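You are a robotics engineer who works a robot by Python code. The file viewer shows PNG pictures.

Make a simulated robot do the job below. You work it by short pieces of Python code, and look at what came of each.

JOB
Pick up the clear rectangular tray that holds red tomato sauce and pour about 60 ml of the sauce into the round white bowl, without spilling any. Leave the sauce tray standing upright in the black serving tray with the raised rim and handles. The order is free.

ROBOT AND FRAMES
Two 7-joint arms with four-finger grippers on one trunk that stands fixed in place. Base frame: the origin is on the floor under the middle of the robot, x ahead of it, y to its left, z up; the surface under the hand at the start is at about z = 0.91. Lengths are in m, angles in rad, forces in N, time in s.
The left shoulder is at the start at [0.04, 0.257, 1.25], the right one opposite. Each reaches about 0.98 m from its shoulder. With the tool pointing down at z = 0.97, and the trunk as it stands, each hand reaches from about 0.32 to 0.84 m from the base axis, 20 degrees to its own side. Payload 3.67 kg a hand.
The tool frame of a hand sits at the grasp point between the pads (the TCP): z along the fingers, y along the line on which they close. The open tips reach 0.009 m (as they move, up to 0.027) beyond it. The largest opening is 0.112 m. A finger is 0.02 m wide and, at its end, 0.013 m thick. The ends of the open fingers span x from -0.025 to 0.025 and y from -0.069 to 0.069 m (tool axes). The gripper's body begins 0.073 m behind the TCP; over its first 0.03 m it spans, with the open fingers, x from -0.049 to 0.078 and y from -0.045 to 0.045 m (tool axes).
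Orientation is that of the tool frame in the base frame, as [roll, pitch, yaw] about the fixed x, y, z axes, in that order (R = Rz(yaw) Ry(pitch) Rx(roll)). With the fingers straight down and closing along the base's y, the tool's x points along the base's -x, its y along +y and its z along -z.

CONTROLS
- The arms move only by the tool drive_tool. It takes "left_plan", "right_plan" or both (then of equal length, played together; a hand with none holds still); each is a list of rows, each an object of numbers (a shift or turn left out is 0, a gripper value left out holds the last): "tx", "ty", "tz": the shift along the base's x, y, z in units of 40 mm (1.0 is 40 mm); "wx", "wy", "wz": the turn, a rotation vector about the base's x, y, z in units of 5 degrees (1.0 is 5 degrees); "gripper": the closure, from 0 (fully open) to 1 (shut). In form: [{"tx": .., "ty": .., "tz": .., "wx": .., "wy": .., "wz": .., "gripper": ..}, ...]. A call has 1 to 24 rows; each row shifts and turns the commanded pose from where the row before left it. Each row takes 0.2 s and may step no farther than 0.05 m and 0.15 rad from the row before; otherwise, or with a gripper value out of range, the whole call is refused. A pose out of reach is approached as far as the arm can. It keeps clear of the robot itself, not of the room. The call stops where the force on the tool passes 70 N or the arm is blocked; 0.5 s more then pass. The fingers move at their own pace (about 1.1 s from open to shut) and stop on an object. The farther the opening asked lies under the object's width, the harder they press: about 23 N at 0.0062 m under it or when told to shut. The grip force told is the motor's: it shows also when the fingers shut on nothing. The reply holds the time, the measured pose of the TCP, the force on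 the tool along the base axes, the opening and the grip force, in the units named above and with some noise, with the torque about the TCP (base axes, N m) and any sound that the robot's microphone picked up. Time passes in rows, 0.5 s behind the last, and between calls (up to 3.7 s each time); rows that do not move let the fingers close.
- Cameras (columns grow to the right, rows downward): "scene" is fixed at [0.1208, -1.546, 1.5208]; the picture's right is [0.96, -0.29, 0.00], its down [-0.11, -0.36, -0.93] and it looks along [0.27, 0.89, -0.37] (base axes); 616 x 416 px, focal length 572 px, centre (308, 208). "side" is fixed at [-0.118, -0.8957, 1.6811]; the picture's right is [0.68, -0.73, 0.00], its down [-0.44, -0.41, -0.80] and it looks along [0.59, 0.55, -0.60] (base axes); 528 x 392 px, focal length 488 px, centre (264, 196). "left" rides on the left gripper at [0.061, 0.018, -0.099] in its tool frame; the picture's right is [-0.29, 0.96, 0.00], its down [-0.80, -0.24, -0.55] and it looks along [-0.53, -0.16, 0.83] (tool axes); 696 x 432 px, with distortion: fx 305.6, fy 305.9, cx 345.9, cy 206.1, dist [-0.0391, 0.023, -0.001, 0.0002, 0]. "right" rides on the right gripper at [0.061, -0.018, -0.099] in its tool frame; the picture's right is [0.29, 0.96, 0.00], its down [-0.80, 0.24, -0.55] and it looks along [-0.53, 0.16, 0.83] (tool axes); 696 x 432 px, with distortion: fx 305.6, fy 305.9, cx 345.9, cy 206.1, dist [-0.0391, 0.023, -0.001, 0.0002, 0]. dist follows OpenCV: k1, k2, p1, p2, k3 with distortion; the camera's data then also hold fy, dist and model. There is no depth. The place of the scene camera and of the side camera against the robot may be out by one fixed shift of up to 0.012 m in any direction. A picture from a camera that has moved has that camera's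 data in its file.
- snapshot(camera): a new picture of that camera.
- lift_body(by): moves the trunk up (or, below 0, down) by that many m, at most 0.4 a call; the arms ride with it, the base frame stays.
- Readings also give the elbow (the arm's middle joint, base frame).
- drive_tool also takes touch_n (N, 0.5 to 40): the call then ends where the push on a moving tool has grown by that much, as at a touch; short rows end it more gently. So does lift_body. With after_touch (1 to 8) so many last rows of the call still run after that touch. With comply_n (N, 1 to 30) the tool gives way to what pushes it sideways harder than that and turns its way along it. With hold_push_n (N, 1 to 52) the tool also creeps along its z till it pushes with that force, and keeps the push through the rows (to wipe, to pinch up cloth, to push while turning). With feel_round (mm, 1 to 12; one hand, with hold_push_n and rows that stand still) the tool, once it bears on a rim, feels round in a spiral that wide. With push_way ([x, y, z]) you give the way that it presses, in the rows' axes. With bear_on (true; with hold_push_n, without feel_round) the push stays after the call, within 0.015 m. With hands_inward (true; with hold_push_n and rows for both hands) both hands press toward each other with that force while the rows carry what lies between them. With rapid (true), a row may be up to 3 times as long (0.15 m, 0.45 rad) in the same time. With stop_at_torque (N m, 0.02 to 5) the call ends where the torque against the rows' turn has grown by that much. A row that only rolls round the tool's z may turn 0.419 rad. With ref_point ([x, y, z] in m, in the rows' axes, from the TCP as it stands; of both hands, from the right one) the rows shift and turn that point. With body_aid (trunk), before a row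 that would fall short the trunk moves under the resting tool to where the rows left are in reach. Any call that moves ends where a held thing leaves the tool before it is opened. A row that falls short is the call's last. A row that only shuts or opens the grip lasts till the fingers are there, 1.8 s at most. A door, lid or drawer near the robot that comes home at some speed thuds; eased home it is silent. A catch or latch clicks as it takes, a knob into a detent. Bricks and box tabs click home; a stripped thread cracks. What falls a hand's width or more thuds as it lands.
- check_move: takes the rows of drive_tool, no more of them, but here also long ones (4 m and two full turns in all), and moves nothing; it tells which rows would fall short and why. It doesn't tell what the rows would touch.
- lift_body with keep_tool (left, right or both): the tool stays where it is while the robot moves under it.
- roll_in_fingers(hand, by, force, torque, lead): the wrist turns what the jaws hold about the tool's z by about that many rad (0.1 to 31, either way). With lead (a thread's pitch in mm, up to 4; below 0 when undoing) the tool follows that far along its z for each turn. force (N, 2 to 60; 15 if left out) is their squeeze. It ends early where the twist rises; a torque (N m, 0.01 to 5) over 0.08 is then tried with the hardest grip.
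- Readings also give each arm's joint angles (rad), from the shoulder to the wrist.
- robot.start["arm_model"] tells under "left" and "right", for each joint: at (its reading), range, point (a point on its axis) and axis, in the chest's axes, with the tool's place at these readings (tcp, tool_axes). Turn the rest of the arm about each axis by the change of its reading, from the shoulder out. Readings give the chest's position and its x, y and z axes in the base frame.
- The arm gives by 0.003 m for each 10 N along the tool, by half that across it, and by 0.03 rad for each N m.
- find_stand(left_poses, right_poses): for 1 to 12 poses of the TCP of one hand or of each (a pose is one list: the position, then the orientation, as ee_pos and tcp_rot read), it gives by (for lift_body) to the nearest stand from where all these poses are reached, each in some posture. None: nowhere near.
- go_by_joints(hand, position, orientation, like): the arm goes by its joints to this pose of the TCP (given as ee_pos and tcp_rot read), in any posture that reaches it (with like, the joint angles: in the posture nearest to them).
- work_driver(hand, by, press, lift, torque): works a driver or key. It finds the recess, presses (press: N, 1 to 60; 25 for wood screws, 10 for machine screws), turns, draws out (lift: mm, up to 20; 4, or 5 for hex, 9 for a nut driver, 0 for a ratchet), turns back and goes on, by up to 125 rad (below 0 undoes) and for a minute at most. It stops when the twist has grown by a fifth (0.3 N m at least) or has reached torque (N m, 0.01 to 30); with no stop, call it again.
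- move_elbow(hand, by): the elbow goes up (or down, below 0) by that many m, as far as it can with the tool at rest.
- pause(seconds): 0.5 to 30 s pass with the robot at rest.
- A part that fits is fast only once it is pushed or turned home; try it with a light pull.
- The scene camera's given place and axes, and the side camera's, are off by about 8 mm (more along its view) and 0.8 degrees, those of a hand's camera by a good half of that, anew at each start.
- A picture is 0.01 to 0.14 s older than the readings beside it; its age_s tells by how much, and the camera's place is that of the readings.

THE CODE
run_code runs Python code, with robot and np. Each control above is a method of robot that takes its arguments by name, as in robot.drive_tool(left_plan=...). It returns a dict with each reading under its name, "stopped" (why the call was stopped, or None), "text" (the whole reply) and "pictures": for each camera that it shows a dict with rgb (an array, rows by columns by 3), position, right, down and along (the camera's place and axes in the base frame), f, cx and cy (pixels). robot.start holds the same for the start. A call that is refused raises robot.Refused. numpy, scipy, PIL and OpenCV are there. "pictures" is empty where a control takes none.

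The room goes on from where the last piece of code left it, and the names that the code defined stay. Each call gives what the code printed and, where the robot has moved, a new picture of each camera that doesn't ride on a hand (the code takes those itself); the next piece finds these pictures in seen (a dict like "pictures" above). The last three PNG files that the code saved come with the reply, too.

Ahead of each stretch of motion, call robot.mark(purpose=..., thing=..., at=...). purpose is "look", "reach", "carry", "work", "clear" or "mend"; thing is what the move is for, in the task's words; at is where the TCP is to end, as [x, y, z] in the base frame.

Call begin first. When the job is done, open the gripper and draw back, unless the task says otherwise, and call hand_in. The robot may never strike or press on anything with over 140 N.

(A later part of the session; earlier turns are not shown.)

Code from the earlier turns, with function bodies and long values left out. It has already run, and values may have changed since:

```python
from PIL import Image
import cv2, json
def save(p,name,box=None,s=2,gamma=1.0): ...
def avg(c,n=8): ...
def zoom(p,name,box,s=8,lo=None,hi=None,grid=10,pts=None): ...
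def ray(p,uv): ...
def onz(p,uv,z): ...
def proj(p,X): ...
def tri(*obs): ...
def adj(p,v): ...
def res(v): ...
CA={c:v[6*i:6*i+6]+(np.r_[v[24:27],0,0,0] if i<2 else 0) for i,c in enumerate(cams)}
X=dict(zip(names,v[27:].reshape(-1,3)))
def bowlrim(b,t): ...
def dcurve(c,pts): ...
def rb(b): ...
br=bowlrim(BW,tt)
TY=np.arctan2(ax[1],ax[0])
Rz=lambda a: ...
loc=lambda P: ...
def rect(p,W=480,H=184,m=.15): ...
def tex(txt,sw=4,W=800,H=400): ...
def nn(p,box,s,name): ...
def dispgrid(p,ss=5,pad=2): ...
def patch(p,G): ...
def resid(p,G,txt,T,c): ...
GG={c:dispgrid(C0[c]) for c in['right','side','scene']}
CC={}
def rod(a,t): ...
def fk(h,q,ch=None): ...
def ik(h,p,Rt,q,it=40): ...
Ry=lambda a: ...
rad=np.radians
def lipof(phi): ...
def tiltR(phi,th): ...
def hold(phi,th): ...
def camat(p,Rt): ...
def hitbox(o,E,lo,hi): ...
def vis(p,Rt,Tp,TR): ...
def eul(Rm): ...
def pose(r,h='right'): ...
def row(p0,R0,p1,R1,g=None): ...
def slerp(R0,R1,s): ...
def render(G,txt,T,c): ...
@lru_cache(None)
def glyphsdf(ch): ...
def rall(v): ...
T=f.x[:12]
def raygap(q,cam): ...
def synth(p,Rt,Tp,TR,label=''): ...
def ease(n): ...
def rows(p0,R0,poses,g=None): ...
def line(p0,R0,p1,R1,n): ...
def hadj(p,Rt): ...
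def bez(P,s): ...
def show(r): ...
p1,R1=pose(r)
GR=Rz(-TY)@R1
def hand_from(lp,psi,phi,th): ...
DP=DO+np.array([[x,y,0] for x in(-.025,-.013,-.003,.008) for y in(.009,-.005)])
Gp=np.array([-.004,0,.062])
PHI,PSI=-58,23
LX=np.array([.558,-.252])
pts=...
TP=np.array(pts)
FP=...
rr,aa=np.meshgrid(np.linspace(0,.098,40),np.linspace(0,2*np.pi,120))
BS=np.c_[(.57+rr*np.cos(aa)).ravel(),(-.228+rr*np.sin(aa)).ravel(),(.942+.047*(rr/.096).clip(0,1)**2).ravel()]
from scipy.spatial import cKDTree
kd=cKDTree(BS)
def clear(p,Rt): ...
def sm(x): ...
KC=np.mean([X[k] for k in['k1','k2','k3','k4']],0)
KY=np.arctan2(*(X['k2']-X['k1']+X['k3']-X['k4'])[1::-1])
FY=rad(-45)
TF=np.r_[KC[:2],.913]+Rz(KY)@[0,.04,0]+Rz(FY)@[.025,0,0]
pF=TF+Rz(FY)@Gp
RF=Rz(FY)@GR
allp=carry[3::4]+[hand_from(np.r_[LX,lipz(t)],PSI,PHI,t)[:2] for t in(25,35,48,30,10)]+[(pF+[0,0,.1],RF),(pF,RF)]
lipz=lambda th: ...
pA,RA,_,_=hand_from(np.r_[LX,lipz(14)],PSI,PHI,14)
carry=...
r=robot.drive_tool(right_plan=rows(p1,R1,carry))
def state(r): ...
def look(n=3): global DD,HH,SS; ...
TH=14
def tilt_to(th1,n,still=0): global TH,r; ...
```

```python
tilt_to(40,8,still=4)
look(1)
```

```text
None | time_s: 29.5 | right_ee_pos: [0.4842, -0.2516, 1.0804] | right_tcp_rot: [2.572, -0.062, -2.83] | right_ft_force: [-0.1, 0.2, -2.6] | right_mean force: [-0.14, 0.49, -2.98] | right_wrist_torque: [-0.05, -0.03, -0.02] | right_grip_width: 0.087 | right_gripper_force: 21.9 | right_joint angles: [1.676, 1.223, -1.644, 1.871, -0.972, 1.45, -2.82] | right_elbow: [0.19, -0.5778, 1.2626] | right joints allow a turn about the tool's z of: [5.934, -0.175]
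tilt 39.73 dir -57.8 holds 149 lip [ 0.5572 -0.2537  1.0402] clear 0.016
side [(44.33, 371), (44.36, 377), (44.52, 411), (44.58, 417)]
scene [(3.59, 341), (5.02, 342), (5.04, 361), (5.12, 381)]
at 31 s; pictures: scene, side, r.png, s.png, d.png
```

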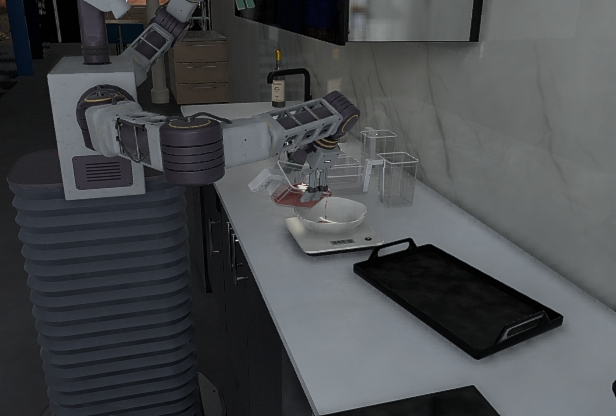

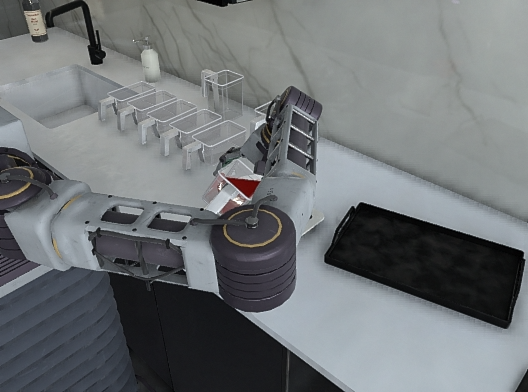

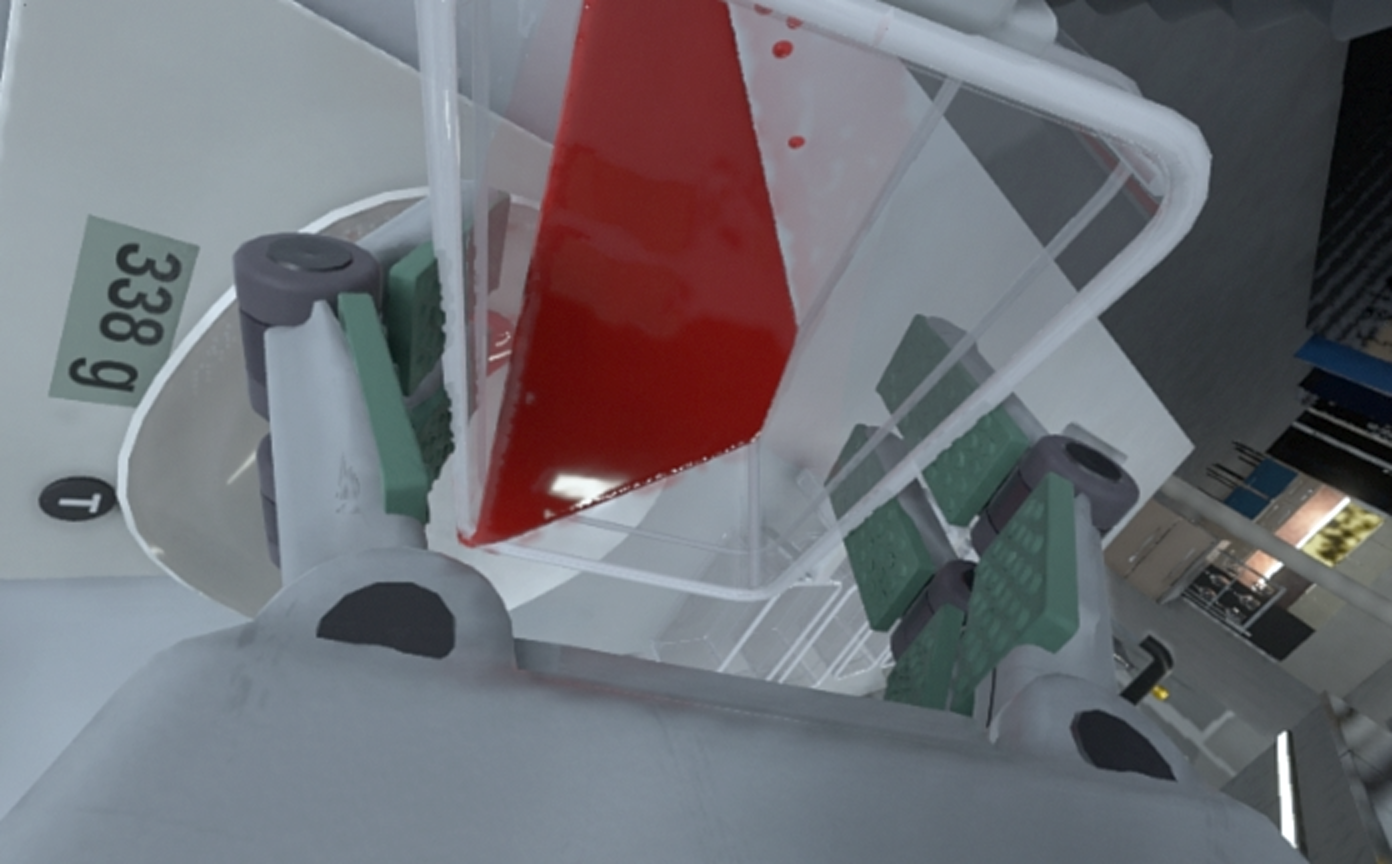

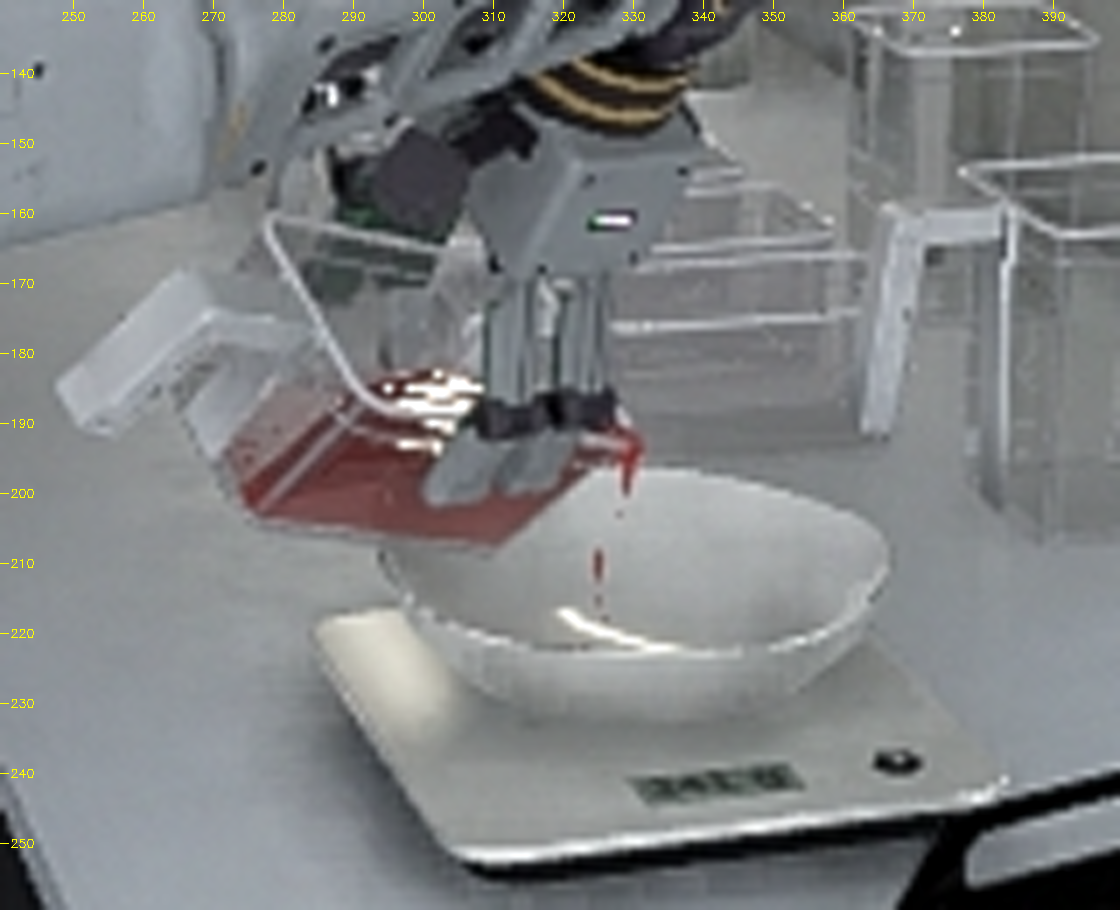

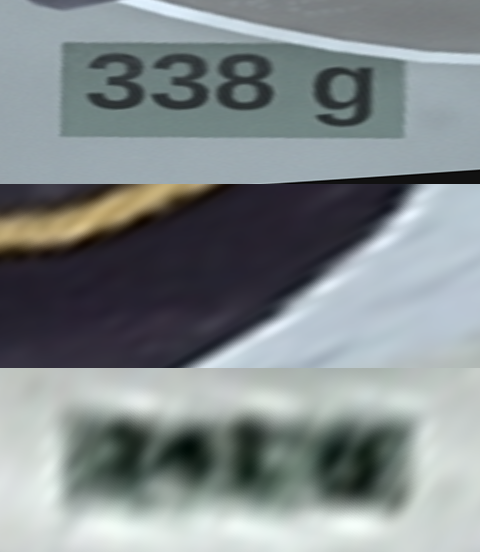

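```python
LOG=[]
def readhand(lo_=335,hi_=410):
    z=robot.snapshot(camera='right');p=hadj(z['pictures']['right'],pose(r)[1]);G=dispgrid(p,ss=1,pad=0)
    G['mask']=(G['g'][...,0]>-31)&(G['g'][...,0]<9)&(abs(G['g'][...,1]+1)<10.5)
    c=CC['right'].copy();best=None
    m0=G['mask'];G['mask']=m0&(G['g'][...,0]<-17)
    for dx in np.arange(-1,3.1,.5):
        for dy in np.arange(-1,3.1,.5):
            c[:2]=dx,dy;e=resid(p,G,'388',T,c).std()
            if best is None or e<best[0]:best=(e,dx,dy)
    c[:2]=best[1:];G['mask']=m0
    sc=sorted((round(float(resid(p,G,str(k),T,c).std()),2),k) for k in range(lo_,hi_))
    LOG.append(rect(p,m=.5));print(z.get('time_s'),sc[:3]);return sc[0][1]
n0=max(readhand(),342)
want=hold(rad(PHI),rad(40))-max(0,386-n0)/1.05
th1=next(t for t in np.arange(40,44.6,.1) if hold(rad(PHI),rad(t))<=want or t>44.4);print(th1)
tilt_to(th1,6,still=5)
SS=adj(robot.snapshot(camera='scene')['pictures']['scene'],CA['scene']);zoom(SS,'s.png',(240,130,400,260),7)
readhand();readhand()
Image.fromarray(np.vstack(LOG)).save('d.png')
```

```text
None [(7.11, 354), (9.97, 364), (11.05, 384)]
43.30000000000005
None | time_s: 38.9 | right_ee_pos: [0.4862, -0.2536, 1.0819] | right_tcp_rot: [2.514, -0.1, -2.826] | right_ft_force: [-0.2, 0.4, -2.1] | right_mean force: [-0.2, -0.22, -2.89] | right_wrist_torque: [-0.04, -0.06, -0.01] | right_grip_width: 0.087 | right_gripper_force: 22.5 | right_joint angles: [1.658, 1.21, -1.637, 1.824, -0.913, 1.48, -2.841] | right_elbow: [0.1947, -0.5736, 1.261] | right joints allow a turn about the tool's z of: [6.109, -0.175]
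tilt 43.69 dir -58.1 holds 112 lip [ 0.5569 -0.2539  1.0377] clear 0.017
None [(7.23, 380), (10.17, 386), (10.28, 388)]
None [(7.98, 383), (11.04, 388), (11.2, 363)]
at 41 s; pictures: scene, side, s.png, d.png
```

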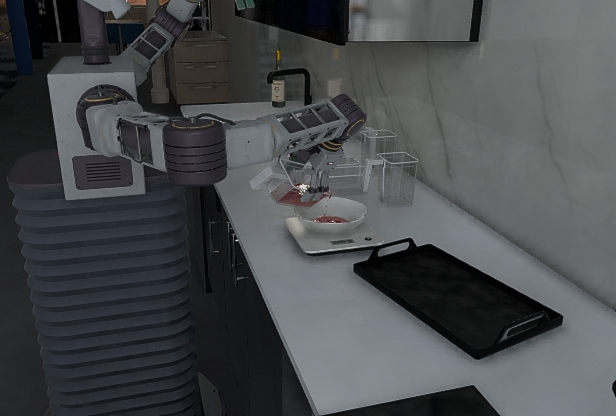

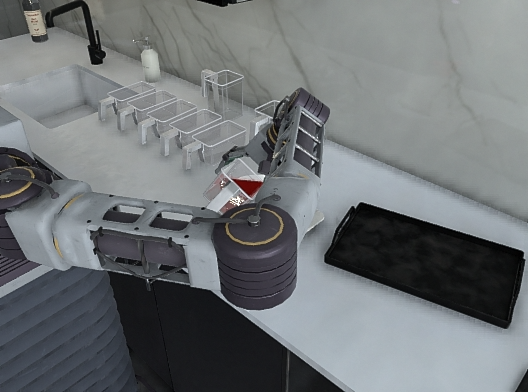

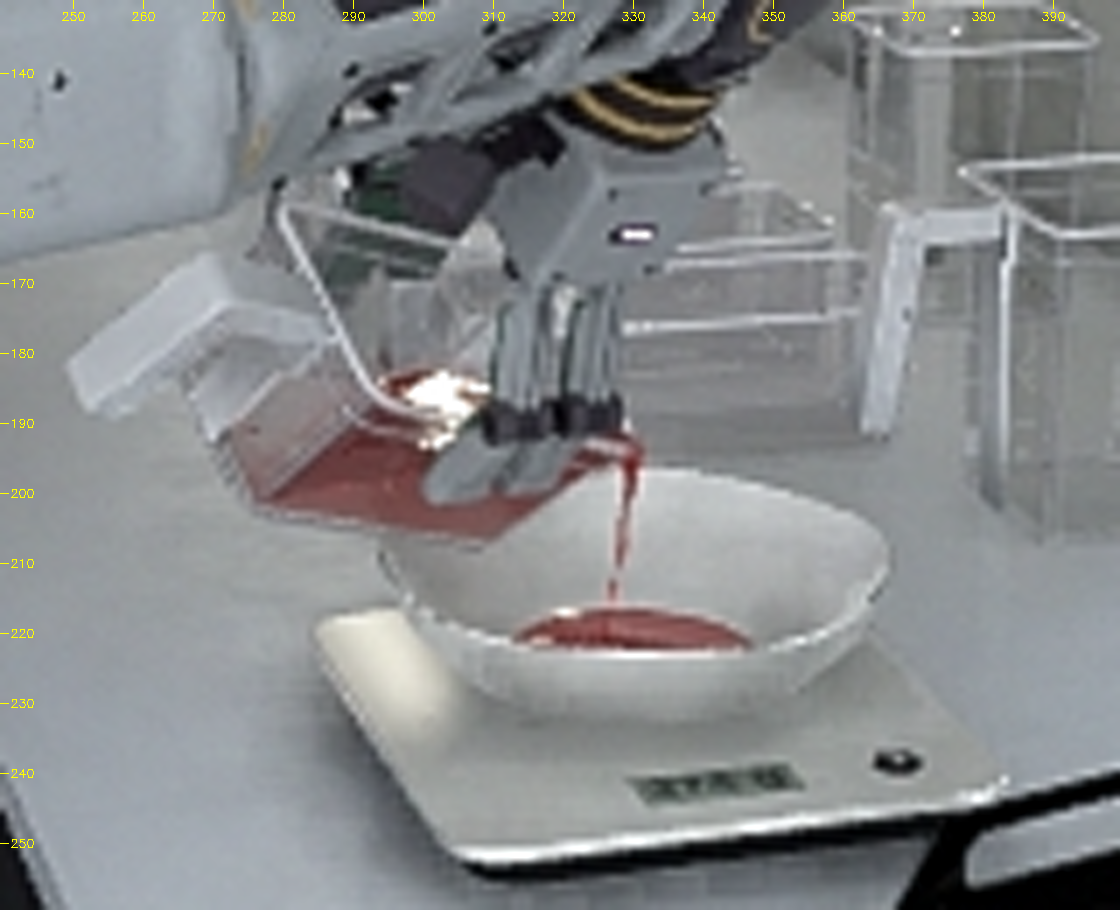

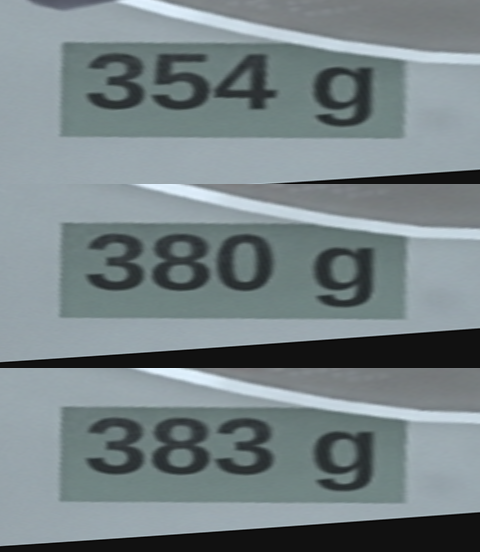

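```python
LOG=[]
for k in range(6):
    n=readhand(383,410)
    if n>=391:break
if n>=389:
    tilt_to(12,11,still=3)
    look(1)
Image.fromarray(np.vstack(LOG+[rect(HH,m=.5)])).save('d.png')
```

```text
None [(7.55, 396), (9.23, 398), (10.37, 390)]
None | time_s: 49.6 | right_ee_pos: [0.4747, -0.2451, 1.0765] | right_tcp_rot: [2.958, 0.233, -2.799] | right_ft_force: [-0.3, -0.2, -1.0] | right_mean force: [0.14, -0.05, -2.52] | right_wrist_torque: [-0.01, -0.11, -0.01] | right_grip_width: 0.087 | right_gripper_force: 22.3 | right_joint angles: [1.73, 1.314, -1.623, 2.199, -1.443, 1.333, -2.623] | right_elbow: [0.1605, -0.5889, 1.2656] | right joints allow a turn about the tool's z of: [5.585, -0.349]
tilt 12.04 dir -59.8 holds 543 lip [ 0.5573 -0.2539  1.0695] clear 0.020
side [(23.67, 392), (24.34, 393), (24.39, 332), (24.56, 352)]
scene [(3.7, 392), (4.03, 332), (4.29, 382), (4.52, 393)]
at 50 s; pictures: scene, side, r.png, s.png, d.png
```

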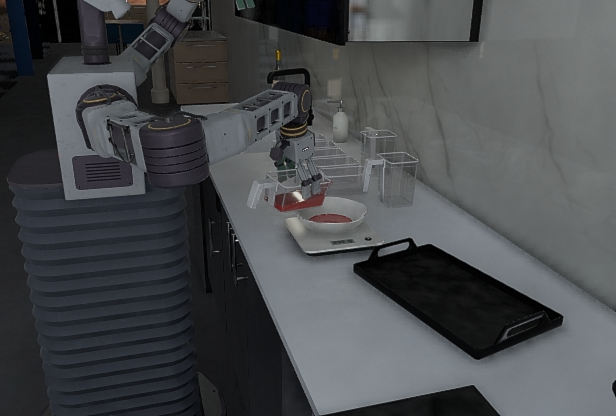

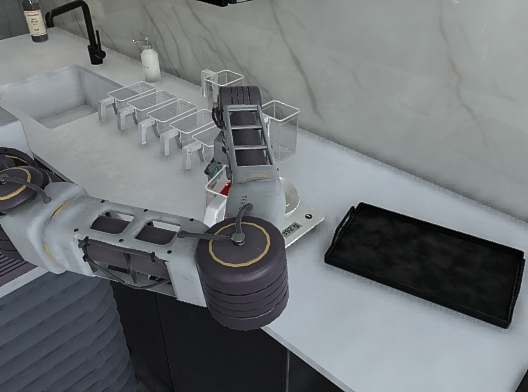

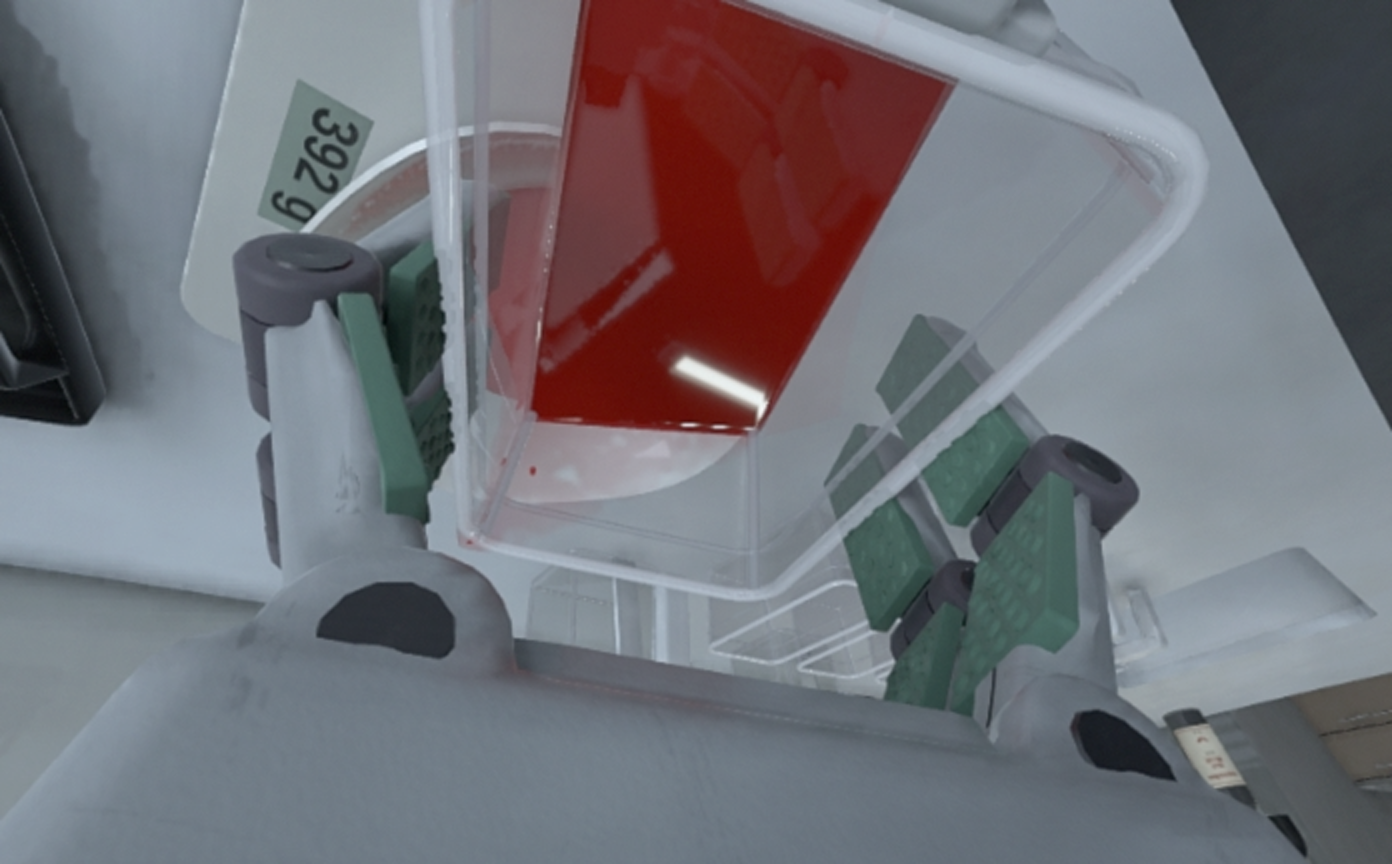

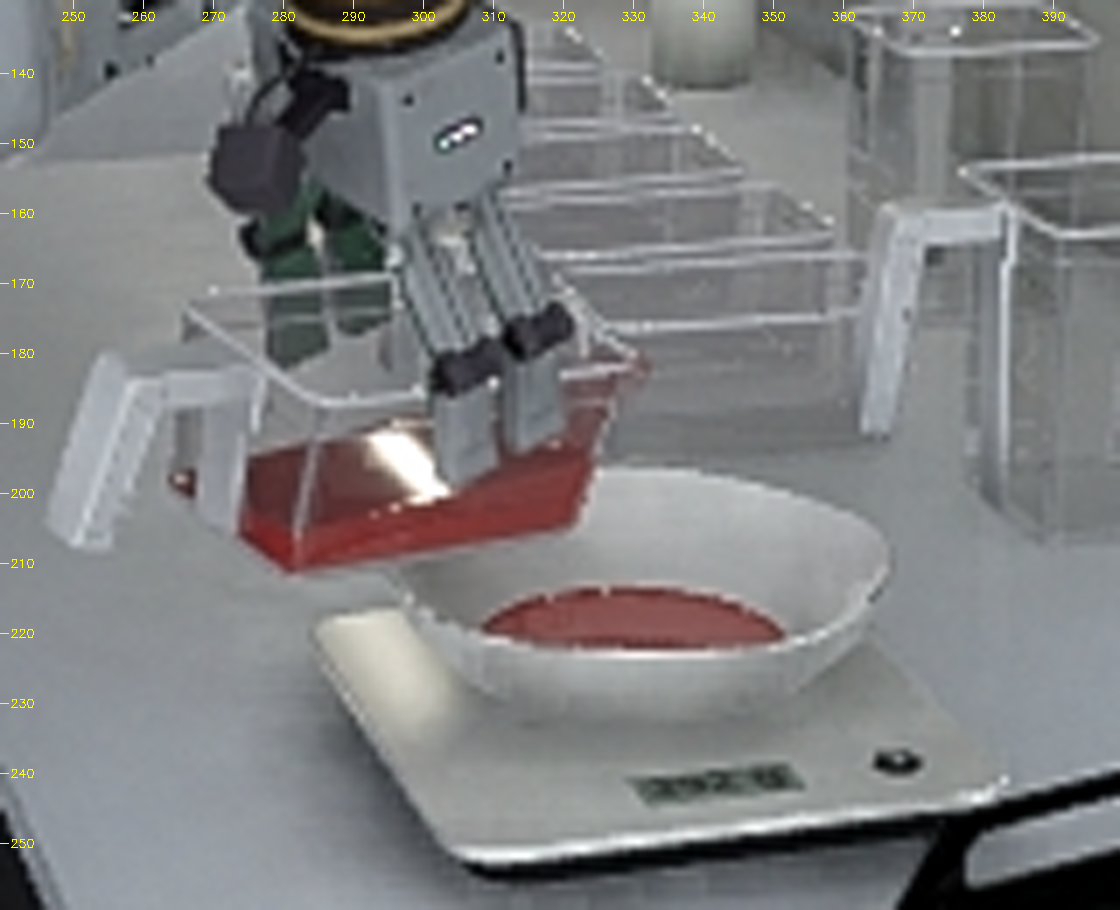

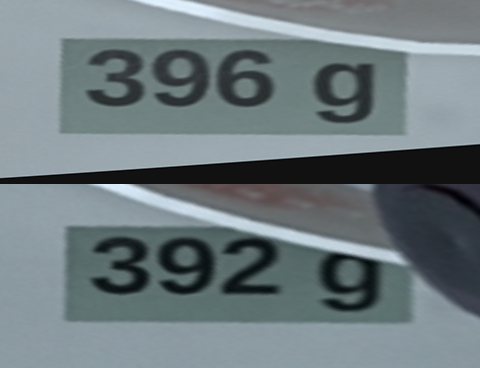

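```python
LOG=[]
readhand(383,410);readhand(383,410)
Image.fromarray(np.vstack(LOG)).save('d.png')
p1,R1=pose(r)
FY=rad(-35);TF=np.r_[KC[:2],.913]+Rz(KY)@[-.004,.03,0]+Rz(FY)@[.027,0,0];pF=TF+Rz(FY)@Gp;RF=Rz(FY)@GR
print(pF,((TF+TP@Rz(FY).T-KC)@Rz(KY)).min(0),((TF+TP@Rz(FY).T-KC)@Rz(KY)).max(0))
pH=pF+[0,0,.016]
path=[(bez([p1,p1+[.01,-.05,.03],pF+[-.06,.08,.14],pF+[0,0,.11],pH],s),Rz(rad(PSI)+(FY-rad(PSI))*sm(s/.88))@tiltR(rad(PHI),rad(12*(1-sm(s/.3))))@GR) for s in ease(24)]
for p,Rt in path:
    TR=Rt@GR.T;W=p-TR@Gp+TP@TR.T;k=(W-KC)@Rz(KY);print(p,round(clear(p,Rt),3),k.min(0).round(3),k.max(0)[:2].round(3))
print(robot.check_move(right_plan=rows(p1,R1,path))['text'])
print(max(np.linalg.norm([x['wx'],x['wy'],x['wz']]) for x in rows(p1,R1,path))*rad(5))
```

```text
None [(12.02, 392), (15.0, 393), (16.18, 399)]
None [(12.25, 392), (15.0, 393), (15.64, 399)]
[ 0.7251 -0.5843  0.975 ] [-0.0855 -0.0662 -0.0154] [ 0.0876  0.1193 -0.0124]
[ 0.4749 -0.246   1.077 ] 0.02 [-0.295  0.361  0.073] [-0.087  0.459]
[ 0.4757 -0.2488  1.0785] 0.022 [-0.295  0.358  0.075] [-0.087  0.456]
[ 0.4776 -0.254   1.0809] 0.024 [-0.294  0.352  0.078] [-0.086  0.45 ]
[ 0.4816 -0.2624  1.0839] 0.027 [-0.291  0.343  0.082] [-0.083  0.439]
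[ 0.4885 -0.2747  1.0874] 0.031 [-0.287  0.329  0.087] [-0.078  0.423]
[ 0.499  -0.2914  1.0911] 0.036 [-0.279  0.311  0.093] [-0.071  0.4  ]
[ 0.5135 -0.3126  1.0945] 0.04 [-0.268  0.288  0.1  ] [-0.061  0.37 ]
[ 0.5318 -0.3381  1.0973] 0.046 [-0.254  0.258  0.106] [-0.048  0.337]
[ 0.5534 -0.367   1.0992] 0.048 [-0.239  0.218  0.109] [-0.03   0.309]
[ 0.5773 -0.3981  1.0996] 0.059 [-0.222  0.175  0.109] [-0.011  0.279]
[ 0.6023 -0.4299  1.0984] 0.078 [-0.202  0.132  0.108] [0.007 0.248]
[ 0.6268 -0.4608  1.0952] 0.095 [-0.181  0.091  0.105] [0.025 0.222]
[ 0.6497 -0.4895  1.09  ] 0.117 [-0.16   0.053  0.1  ] [0.041 0.201]
[ 0.67   -0.5148  1.0826] 0.131 [-0.14   0.02   0.092] [0.054 0.182]
[ 0.6869 -0.5359  1.0734] 0.14 [-0.122 -0.007  0.083] [0.064 0.165]
[ 0.7002 -0.5526  1.0626] 0.149 [-0.108 -0.028  0.072] [0.072 0.151]
[ 0.71   -0.565   1.0506] 0.158 [-0.098 -0.043  0.06 ] [0.078 0.14 ]
[ 0.7168 -0.5736  1.0381] 0.167 [-0.091 -0.054  0.048] [0.082 0.132]
[ 0.721  -0.579   1.0259] 0.174 [-0.088 -0.06   0.036] [0.085 0.125]
[ 0.7234 -0.5821  1.0145] 0.179 [-0.087 -0.064  0.024] [0.087 0.122]
[ 0.7245 -0.5836  1.0048] 0.182 [-0.086 -0.065  0.014] [0.087 0.12 ]
[ 0.725  -0.5842  0.9973] 0.185 [-0.086 -0.066  0.007] [0.088 0.12 ]
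[ 0.7251 -0.5843  0.9926] 0.186 [-0.086 -0.066  0.002] [0.088 0.119]
[ 0.7251 -0.5843  0.991 ] 0.187 [-0.086 -0.066  0.001] [0.088 0.119]
every row is in reach
0.11196906250543315
at 50 s; pictures: scene, side, d.png
```

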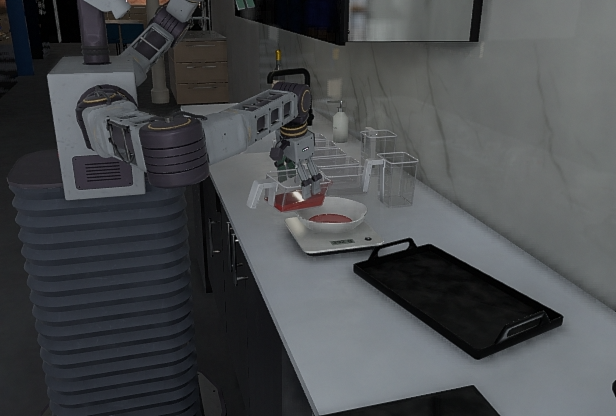

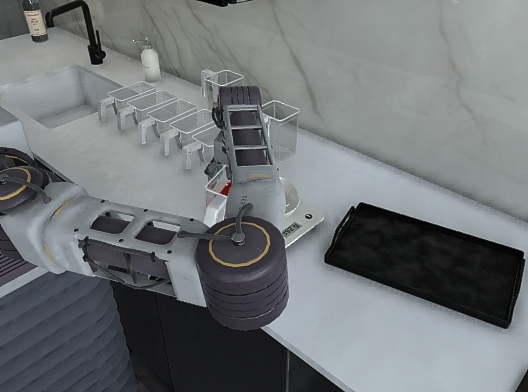

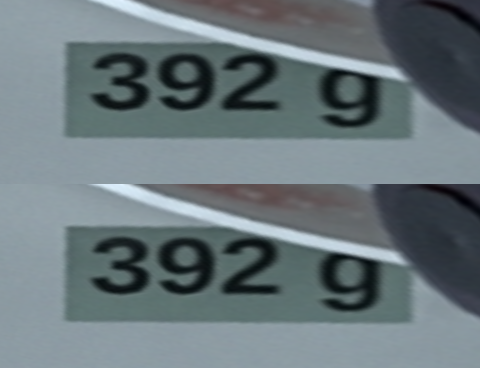

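```python
FY=rad(-41);TF=np.r_[KC[:2],.913]+Rz(KY)@[-.004,.03,0]+Rz(FY)@[.026,0,0];pF=TF+Rz(FY)@Gp;RF=Rz(FY)@GR
pH=pF+[0,0,.015]
path=[(bez([p1,p1+[.01,-.05,.03],pF+[-.06,.08,.14],pF+[0,0,.11],pH],s),Rz(rad(PSI)+(FY-rad(PSI))*sm(s/.88))@tiltR(rad(PHI),rad(12*(1-sm(s/.3))))@GR) for s in ease(24)]
ck=robot.check_move(right_plan=rows(p1,R1,path))['text'];print(ck)
if ck.startswith('every'):
    robot.mark(purpose='carry',thing='sauce tray into the black serving tray',at=pF.tolist())
    r=robot.drive_tool(right_plan=rows(p1,R1,path));show(r);p1,R1=pose(r)
    if r['stopped'] is None and np.linalg.norm(p1-pH)<.005:
        r=robot.drive_tool(right_plan=[{'tz':-.003/.04}]*2+[{'tz':-.0016/.04}]*9,touch_n=2.0);show(r);state(r)
    HH=avg('right',2);save(HH,'r.png',gamma=.7)
    SS=adj(avg('scene',3),CA['scene']);zoom(SS,'s.png',(340,190,580,370),5.5)
```

```text
every row is in reach
None | time_s: 55.3 | right_ee_pos: [0.7231, -0.5847, 0.9913] | right_tcp_rot: [-3.138, 0.342, 2.427] | right_ft_force: [0.7, 0.0, -2.8] | right_wrist_torque: [-0.02, -0.02, 0.01] | right_grip_width: 0.087 | right_gripper_force: 22.6 | right_joint angles: [1.571, 0.976, -1.7, 1.049, -1.766, 1.222, -2.295] | right_elbow: [0.2627, -0.5306, 1.25] | right joints allow a turn about the tool's z of: [5.236, -0.698]
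stopped in row 9 (right hand): the force on the tool changed by as much as was asked; the commanded pose now lies on the row's line, as far along as the tool got | time_s: 57.5 | right_ee_pos: [0.7244, -0.5847, 0.9786] | right_tcp_rot: [-3.138, 0.344, 2.427] | right_ft_force: [0.0, 1.7, -3.0] | right_wrist_torque: [0.0, -0.11, 0.03] | right_grip_width: 0.087 | right_gripper_force: 22.0 | right_joint angles: [1.552, 0.974, -1.702, 1.047, -1.77, 1.199, -2.29] | right_elbow: [0.2677, -0.5294, 1.2421] | right joints allow a turn about the tool's z of: [5.236, -0.698] | stopped in row 9 (right hand): the force on the tool changed by as much as was asked; the commanded pose now lies on the row's line, as far along as the tool got
tilt 0.05 dir 90.0 holds 711 lip [ 0.7532 -0.6625  0.9866] clear 0.184
at 58 s; pictures: scene, side, r.png, s.png
```

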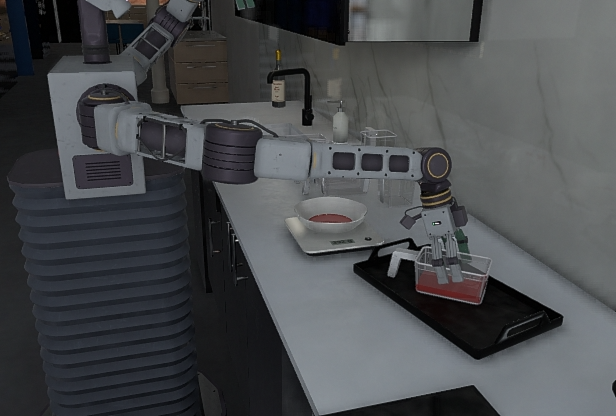

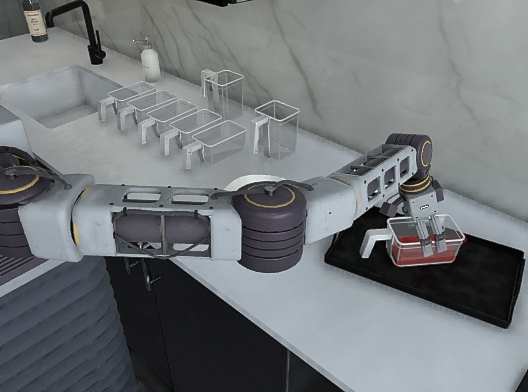

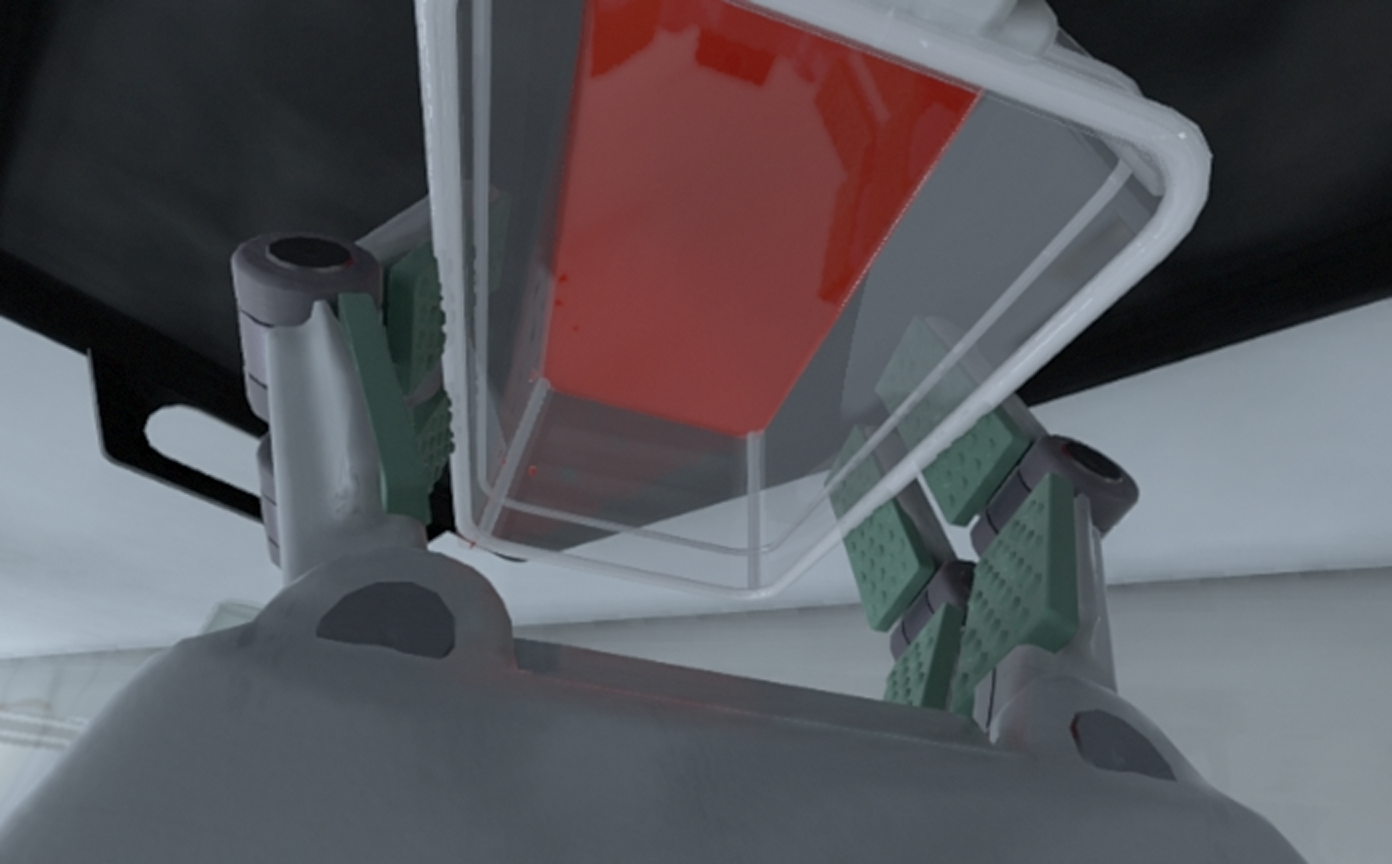

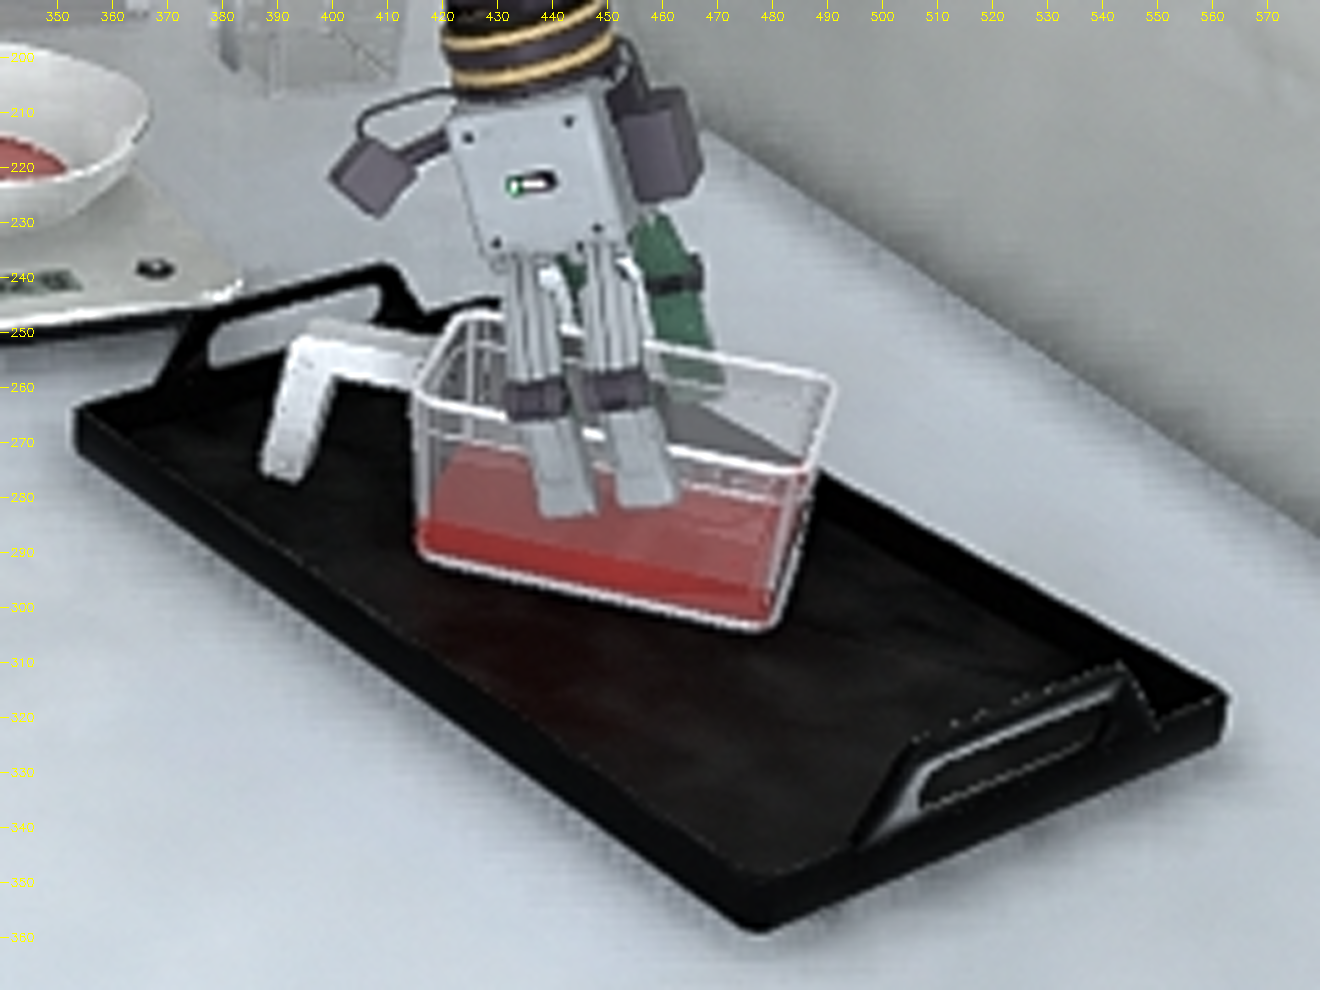

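```python
r=robot.drive_tool(right_plan=[{'tz':-.001/.04}]*2+[{'tz':0.}]*4);show(r)
```

```text
None | time_s: 58.8 | right_ee_pos: [0.7241, -0.5856, 0.9788] | right_tcp_rot: [-3.141, 0.345, 2.428] | right_ft_force: [-0.4, 0.1, 3.0] | right_mean force: [-0.27, -0.31, 1.92] | right_wrist_torque: [0.04, -0.02, 0.02] | right_grip_width: 0.087 | right_gripper_force: 22.6 | right_joint angles: [1.55, 0.972, -1.7, 1.042, -1.768, 1.197, -2.292] | right_elbow: [0.2628, -0.53, 1.2437] | right joints allow a turn about the tool's z of: [5.236, -0.698]
at 59 s; pictures: scene, side
```

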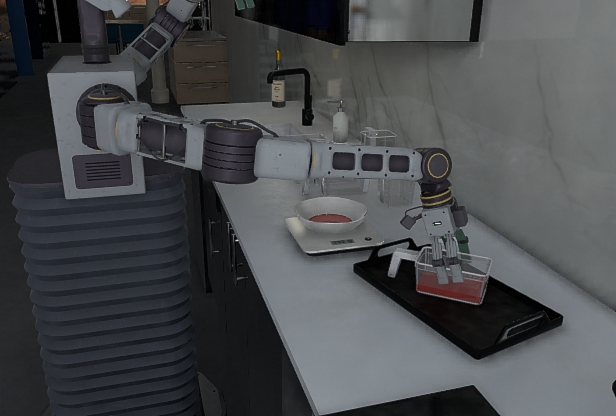

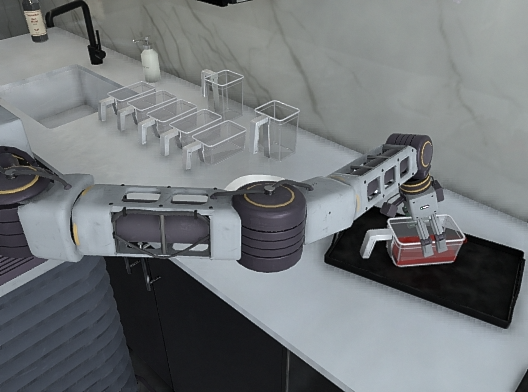

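```python
p1,R1=pose(r);pE=np.array([.60,-.54,1.19])
path=[(bez([p1,p1-.10*R1[:,2],p1-.16*R1[:,2],pE],s),R1) for s in ease(12)]
plan=[{'gripper':g} for g in(.22,.12,0,0)]+rows(p1,R1,path,0)
print(robot.check_move(right_plan=plan)['text'])
robot.mark(purpose='clear',thing='sauce tray in the black serving tray',at=pE.tolist())
r=robot.drive_tool(right_plan=plan);show(r)
HH=hadj(avg('right',2),pose(r)[1]);SS=adj(avg('scene',4),CA['scene']);DD=adj(avg('side',4),CA['side'])
print(sorted((round(float(resid(SS,GG['scene'],str(k),T,CC['scene']).std()),2),k) for k in range(370,420))[:4])
save(HH,'r.png',gamma=.8);zoom(SS,'s.png',(210,140,580,370),3.7,grid=0);zoom(DD,'d.png',(150,120,528,340),3.6,grid=0)
```

```text
every row is in reach
None | time_s: 63.1 | right_ee_pos: [0.5977, -0.5384, 1.1874] | right_tcp_rot: [-3.138, 0.341, 2.428] | right_ft_force: [-0.1, -0.4, 0.9] | right_wrist_torque: [0.02, -0.01, -0.01] | right_grip_width: 0.1118 | right_gripper_force: 0.0 | right_joint angles: [1.847, 1.285, -1.552, 1.609, -1.778, 1.674, -2.145] | right_elbow: [0.1633, -0.5839, 1.2887] | right joints allow a turn about the tool's z of: [5.061, -0.873]
[(3.71, 392), (4.28, 382), (4.47, 393), (4.91, 391)]
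at 63 s; pictures: scene, side, r.png, s.png, d.png
```

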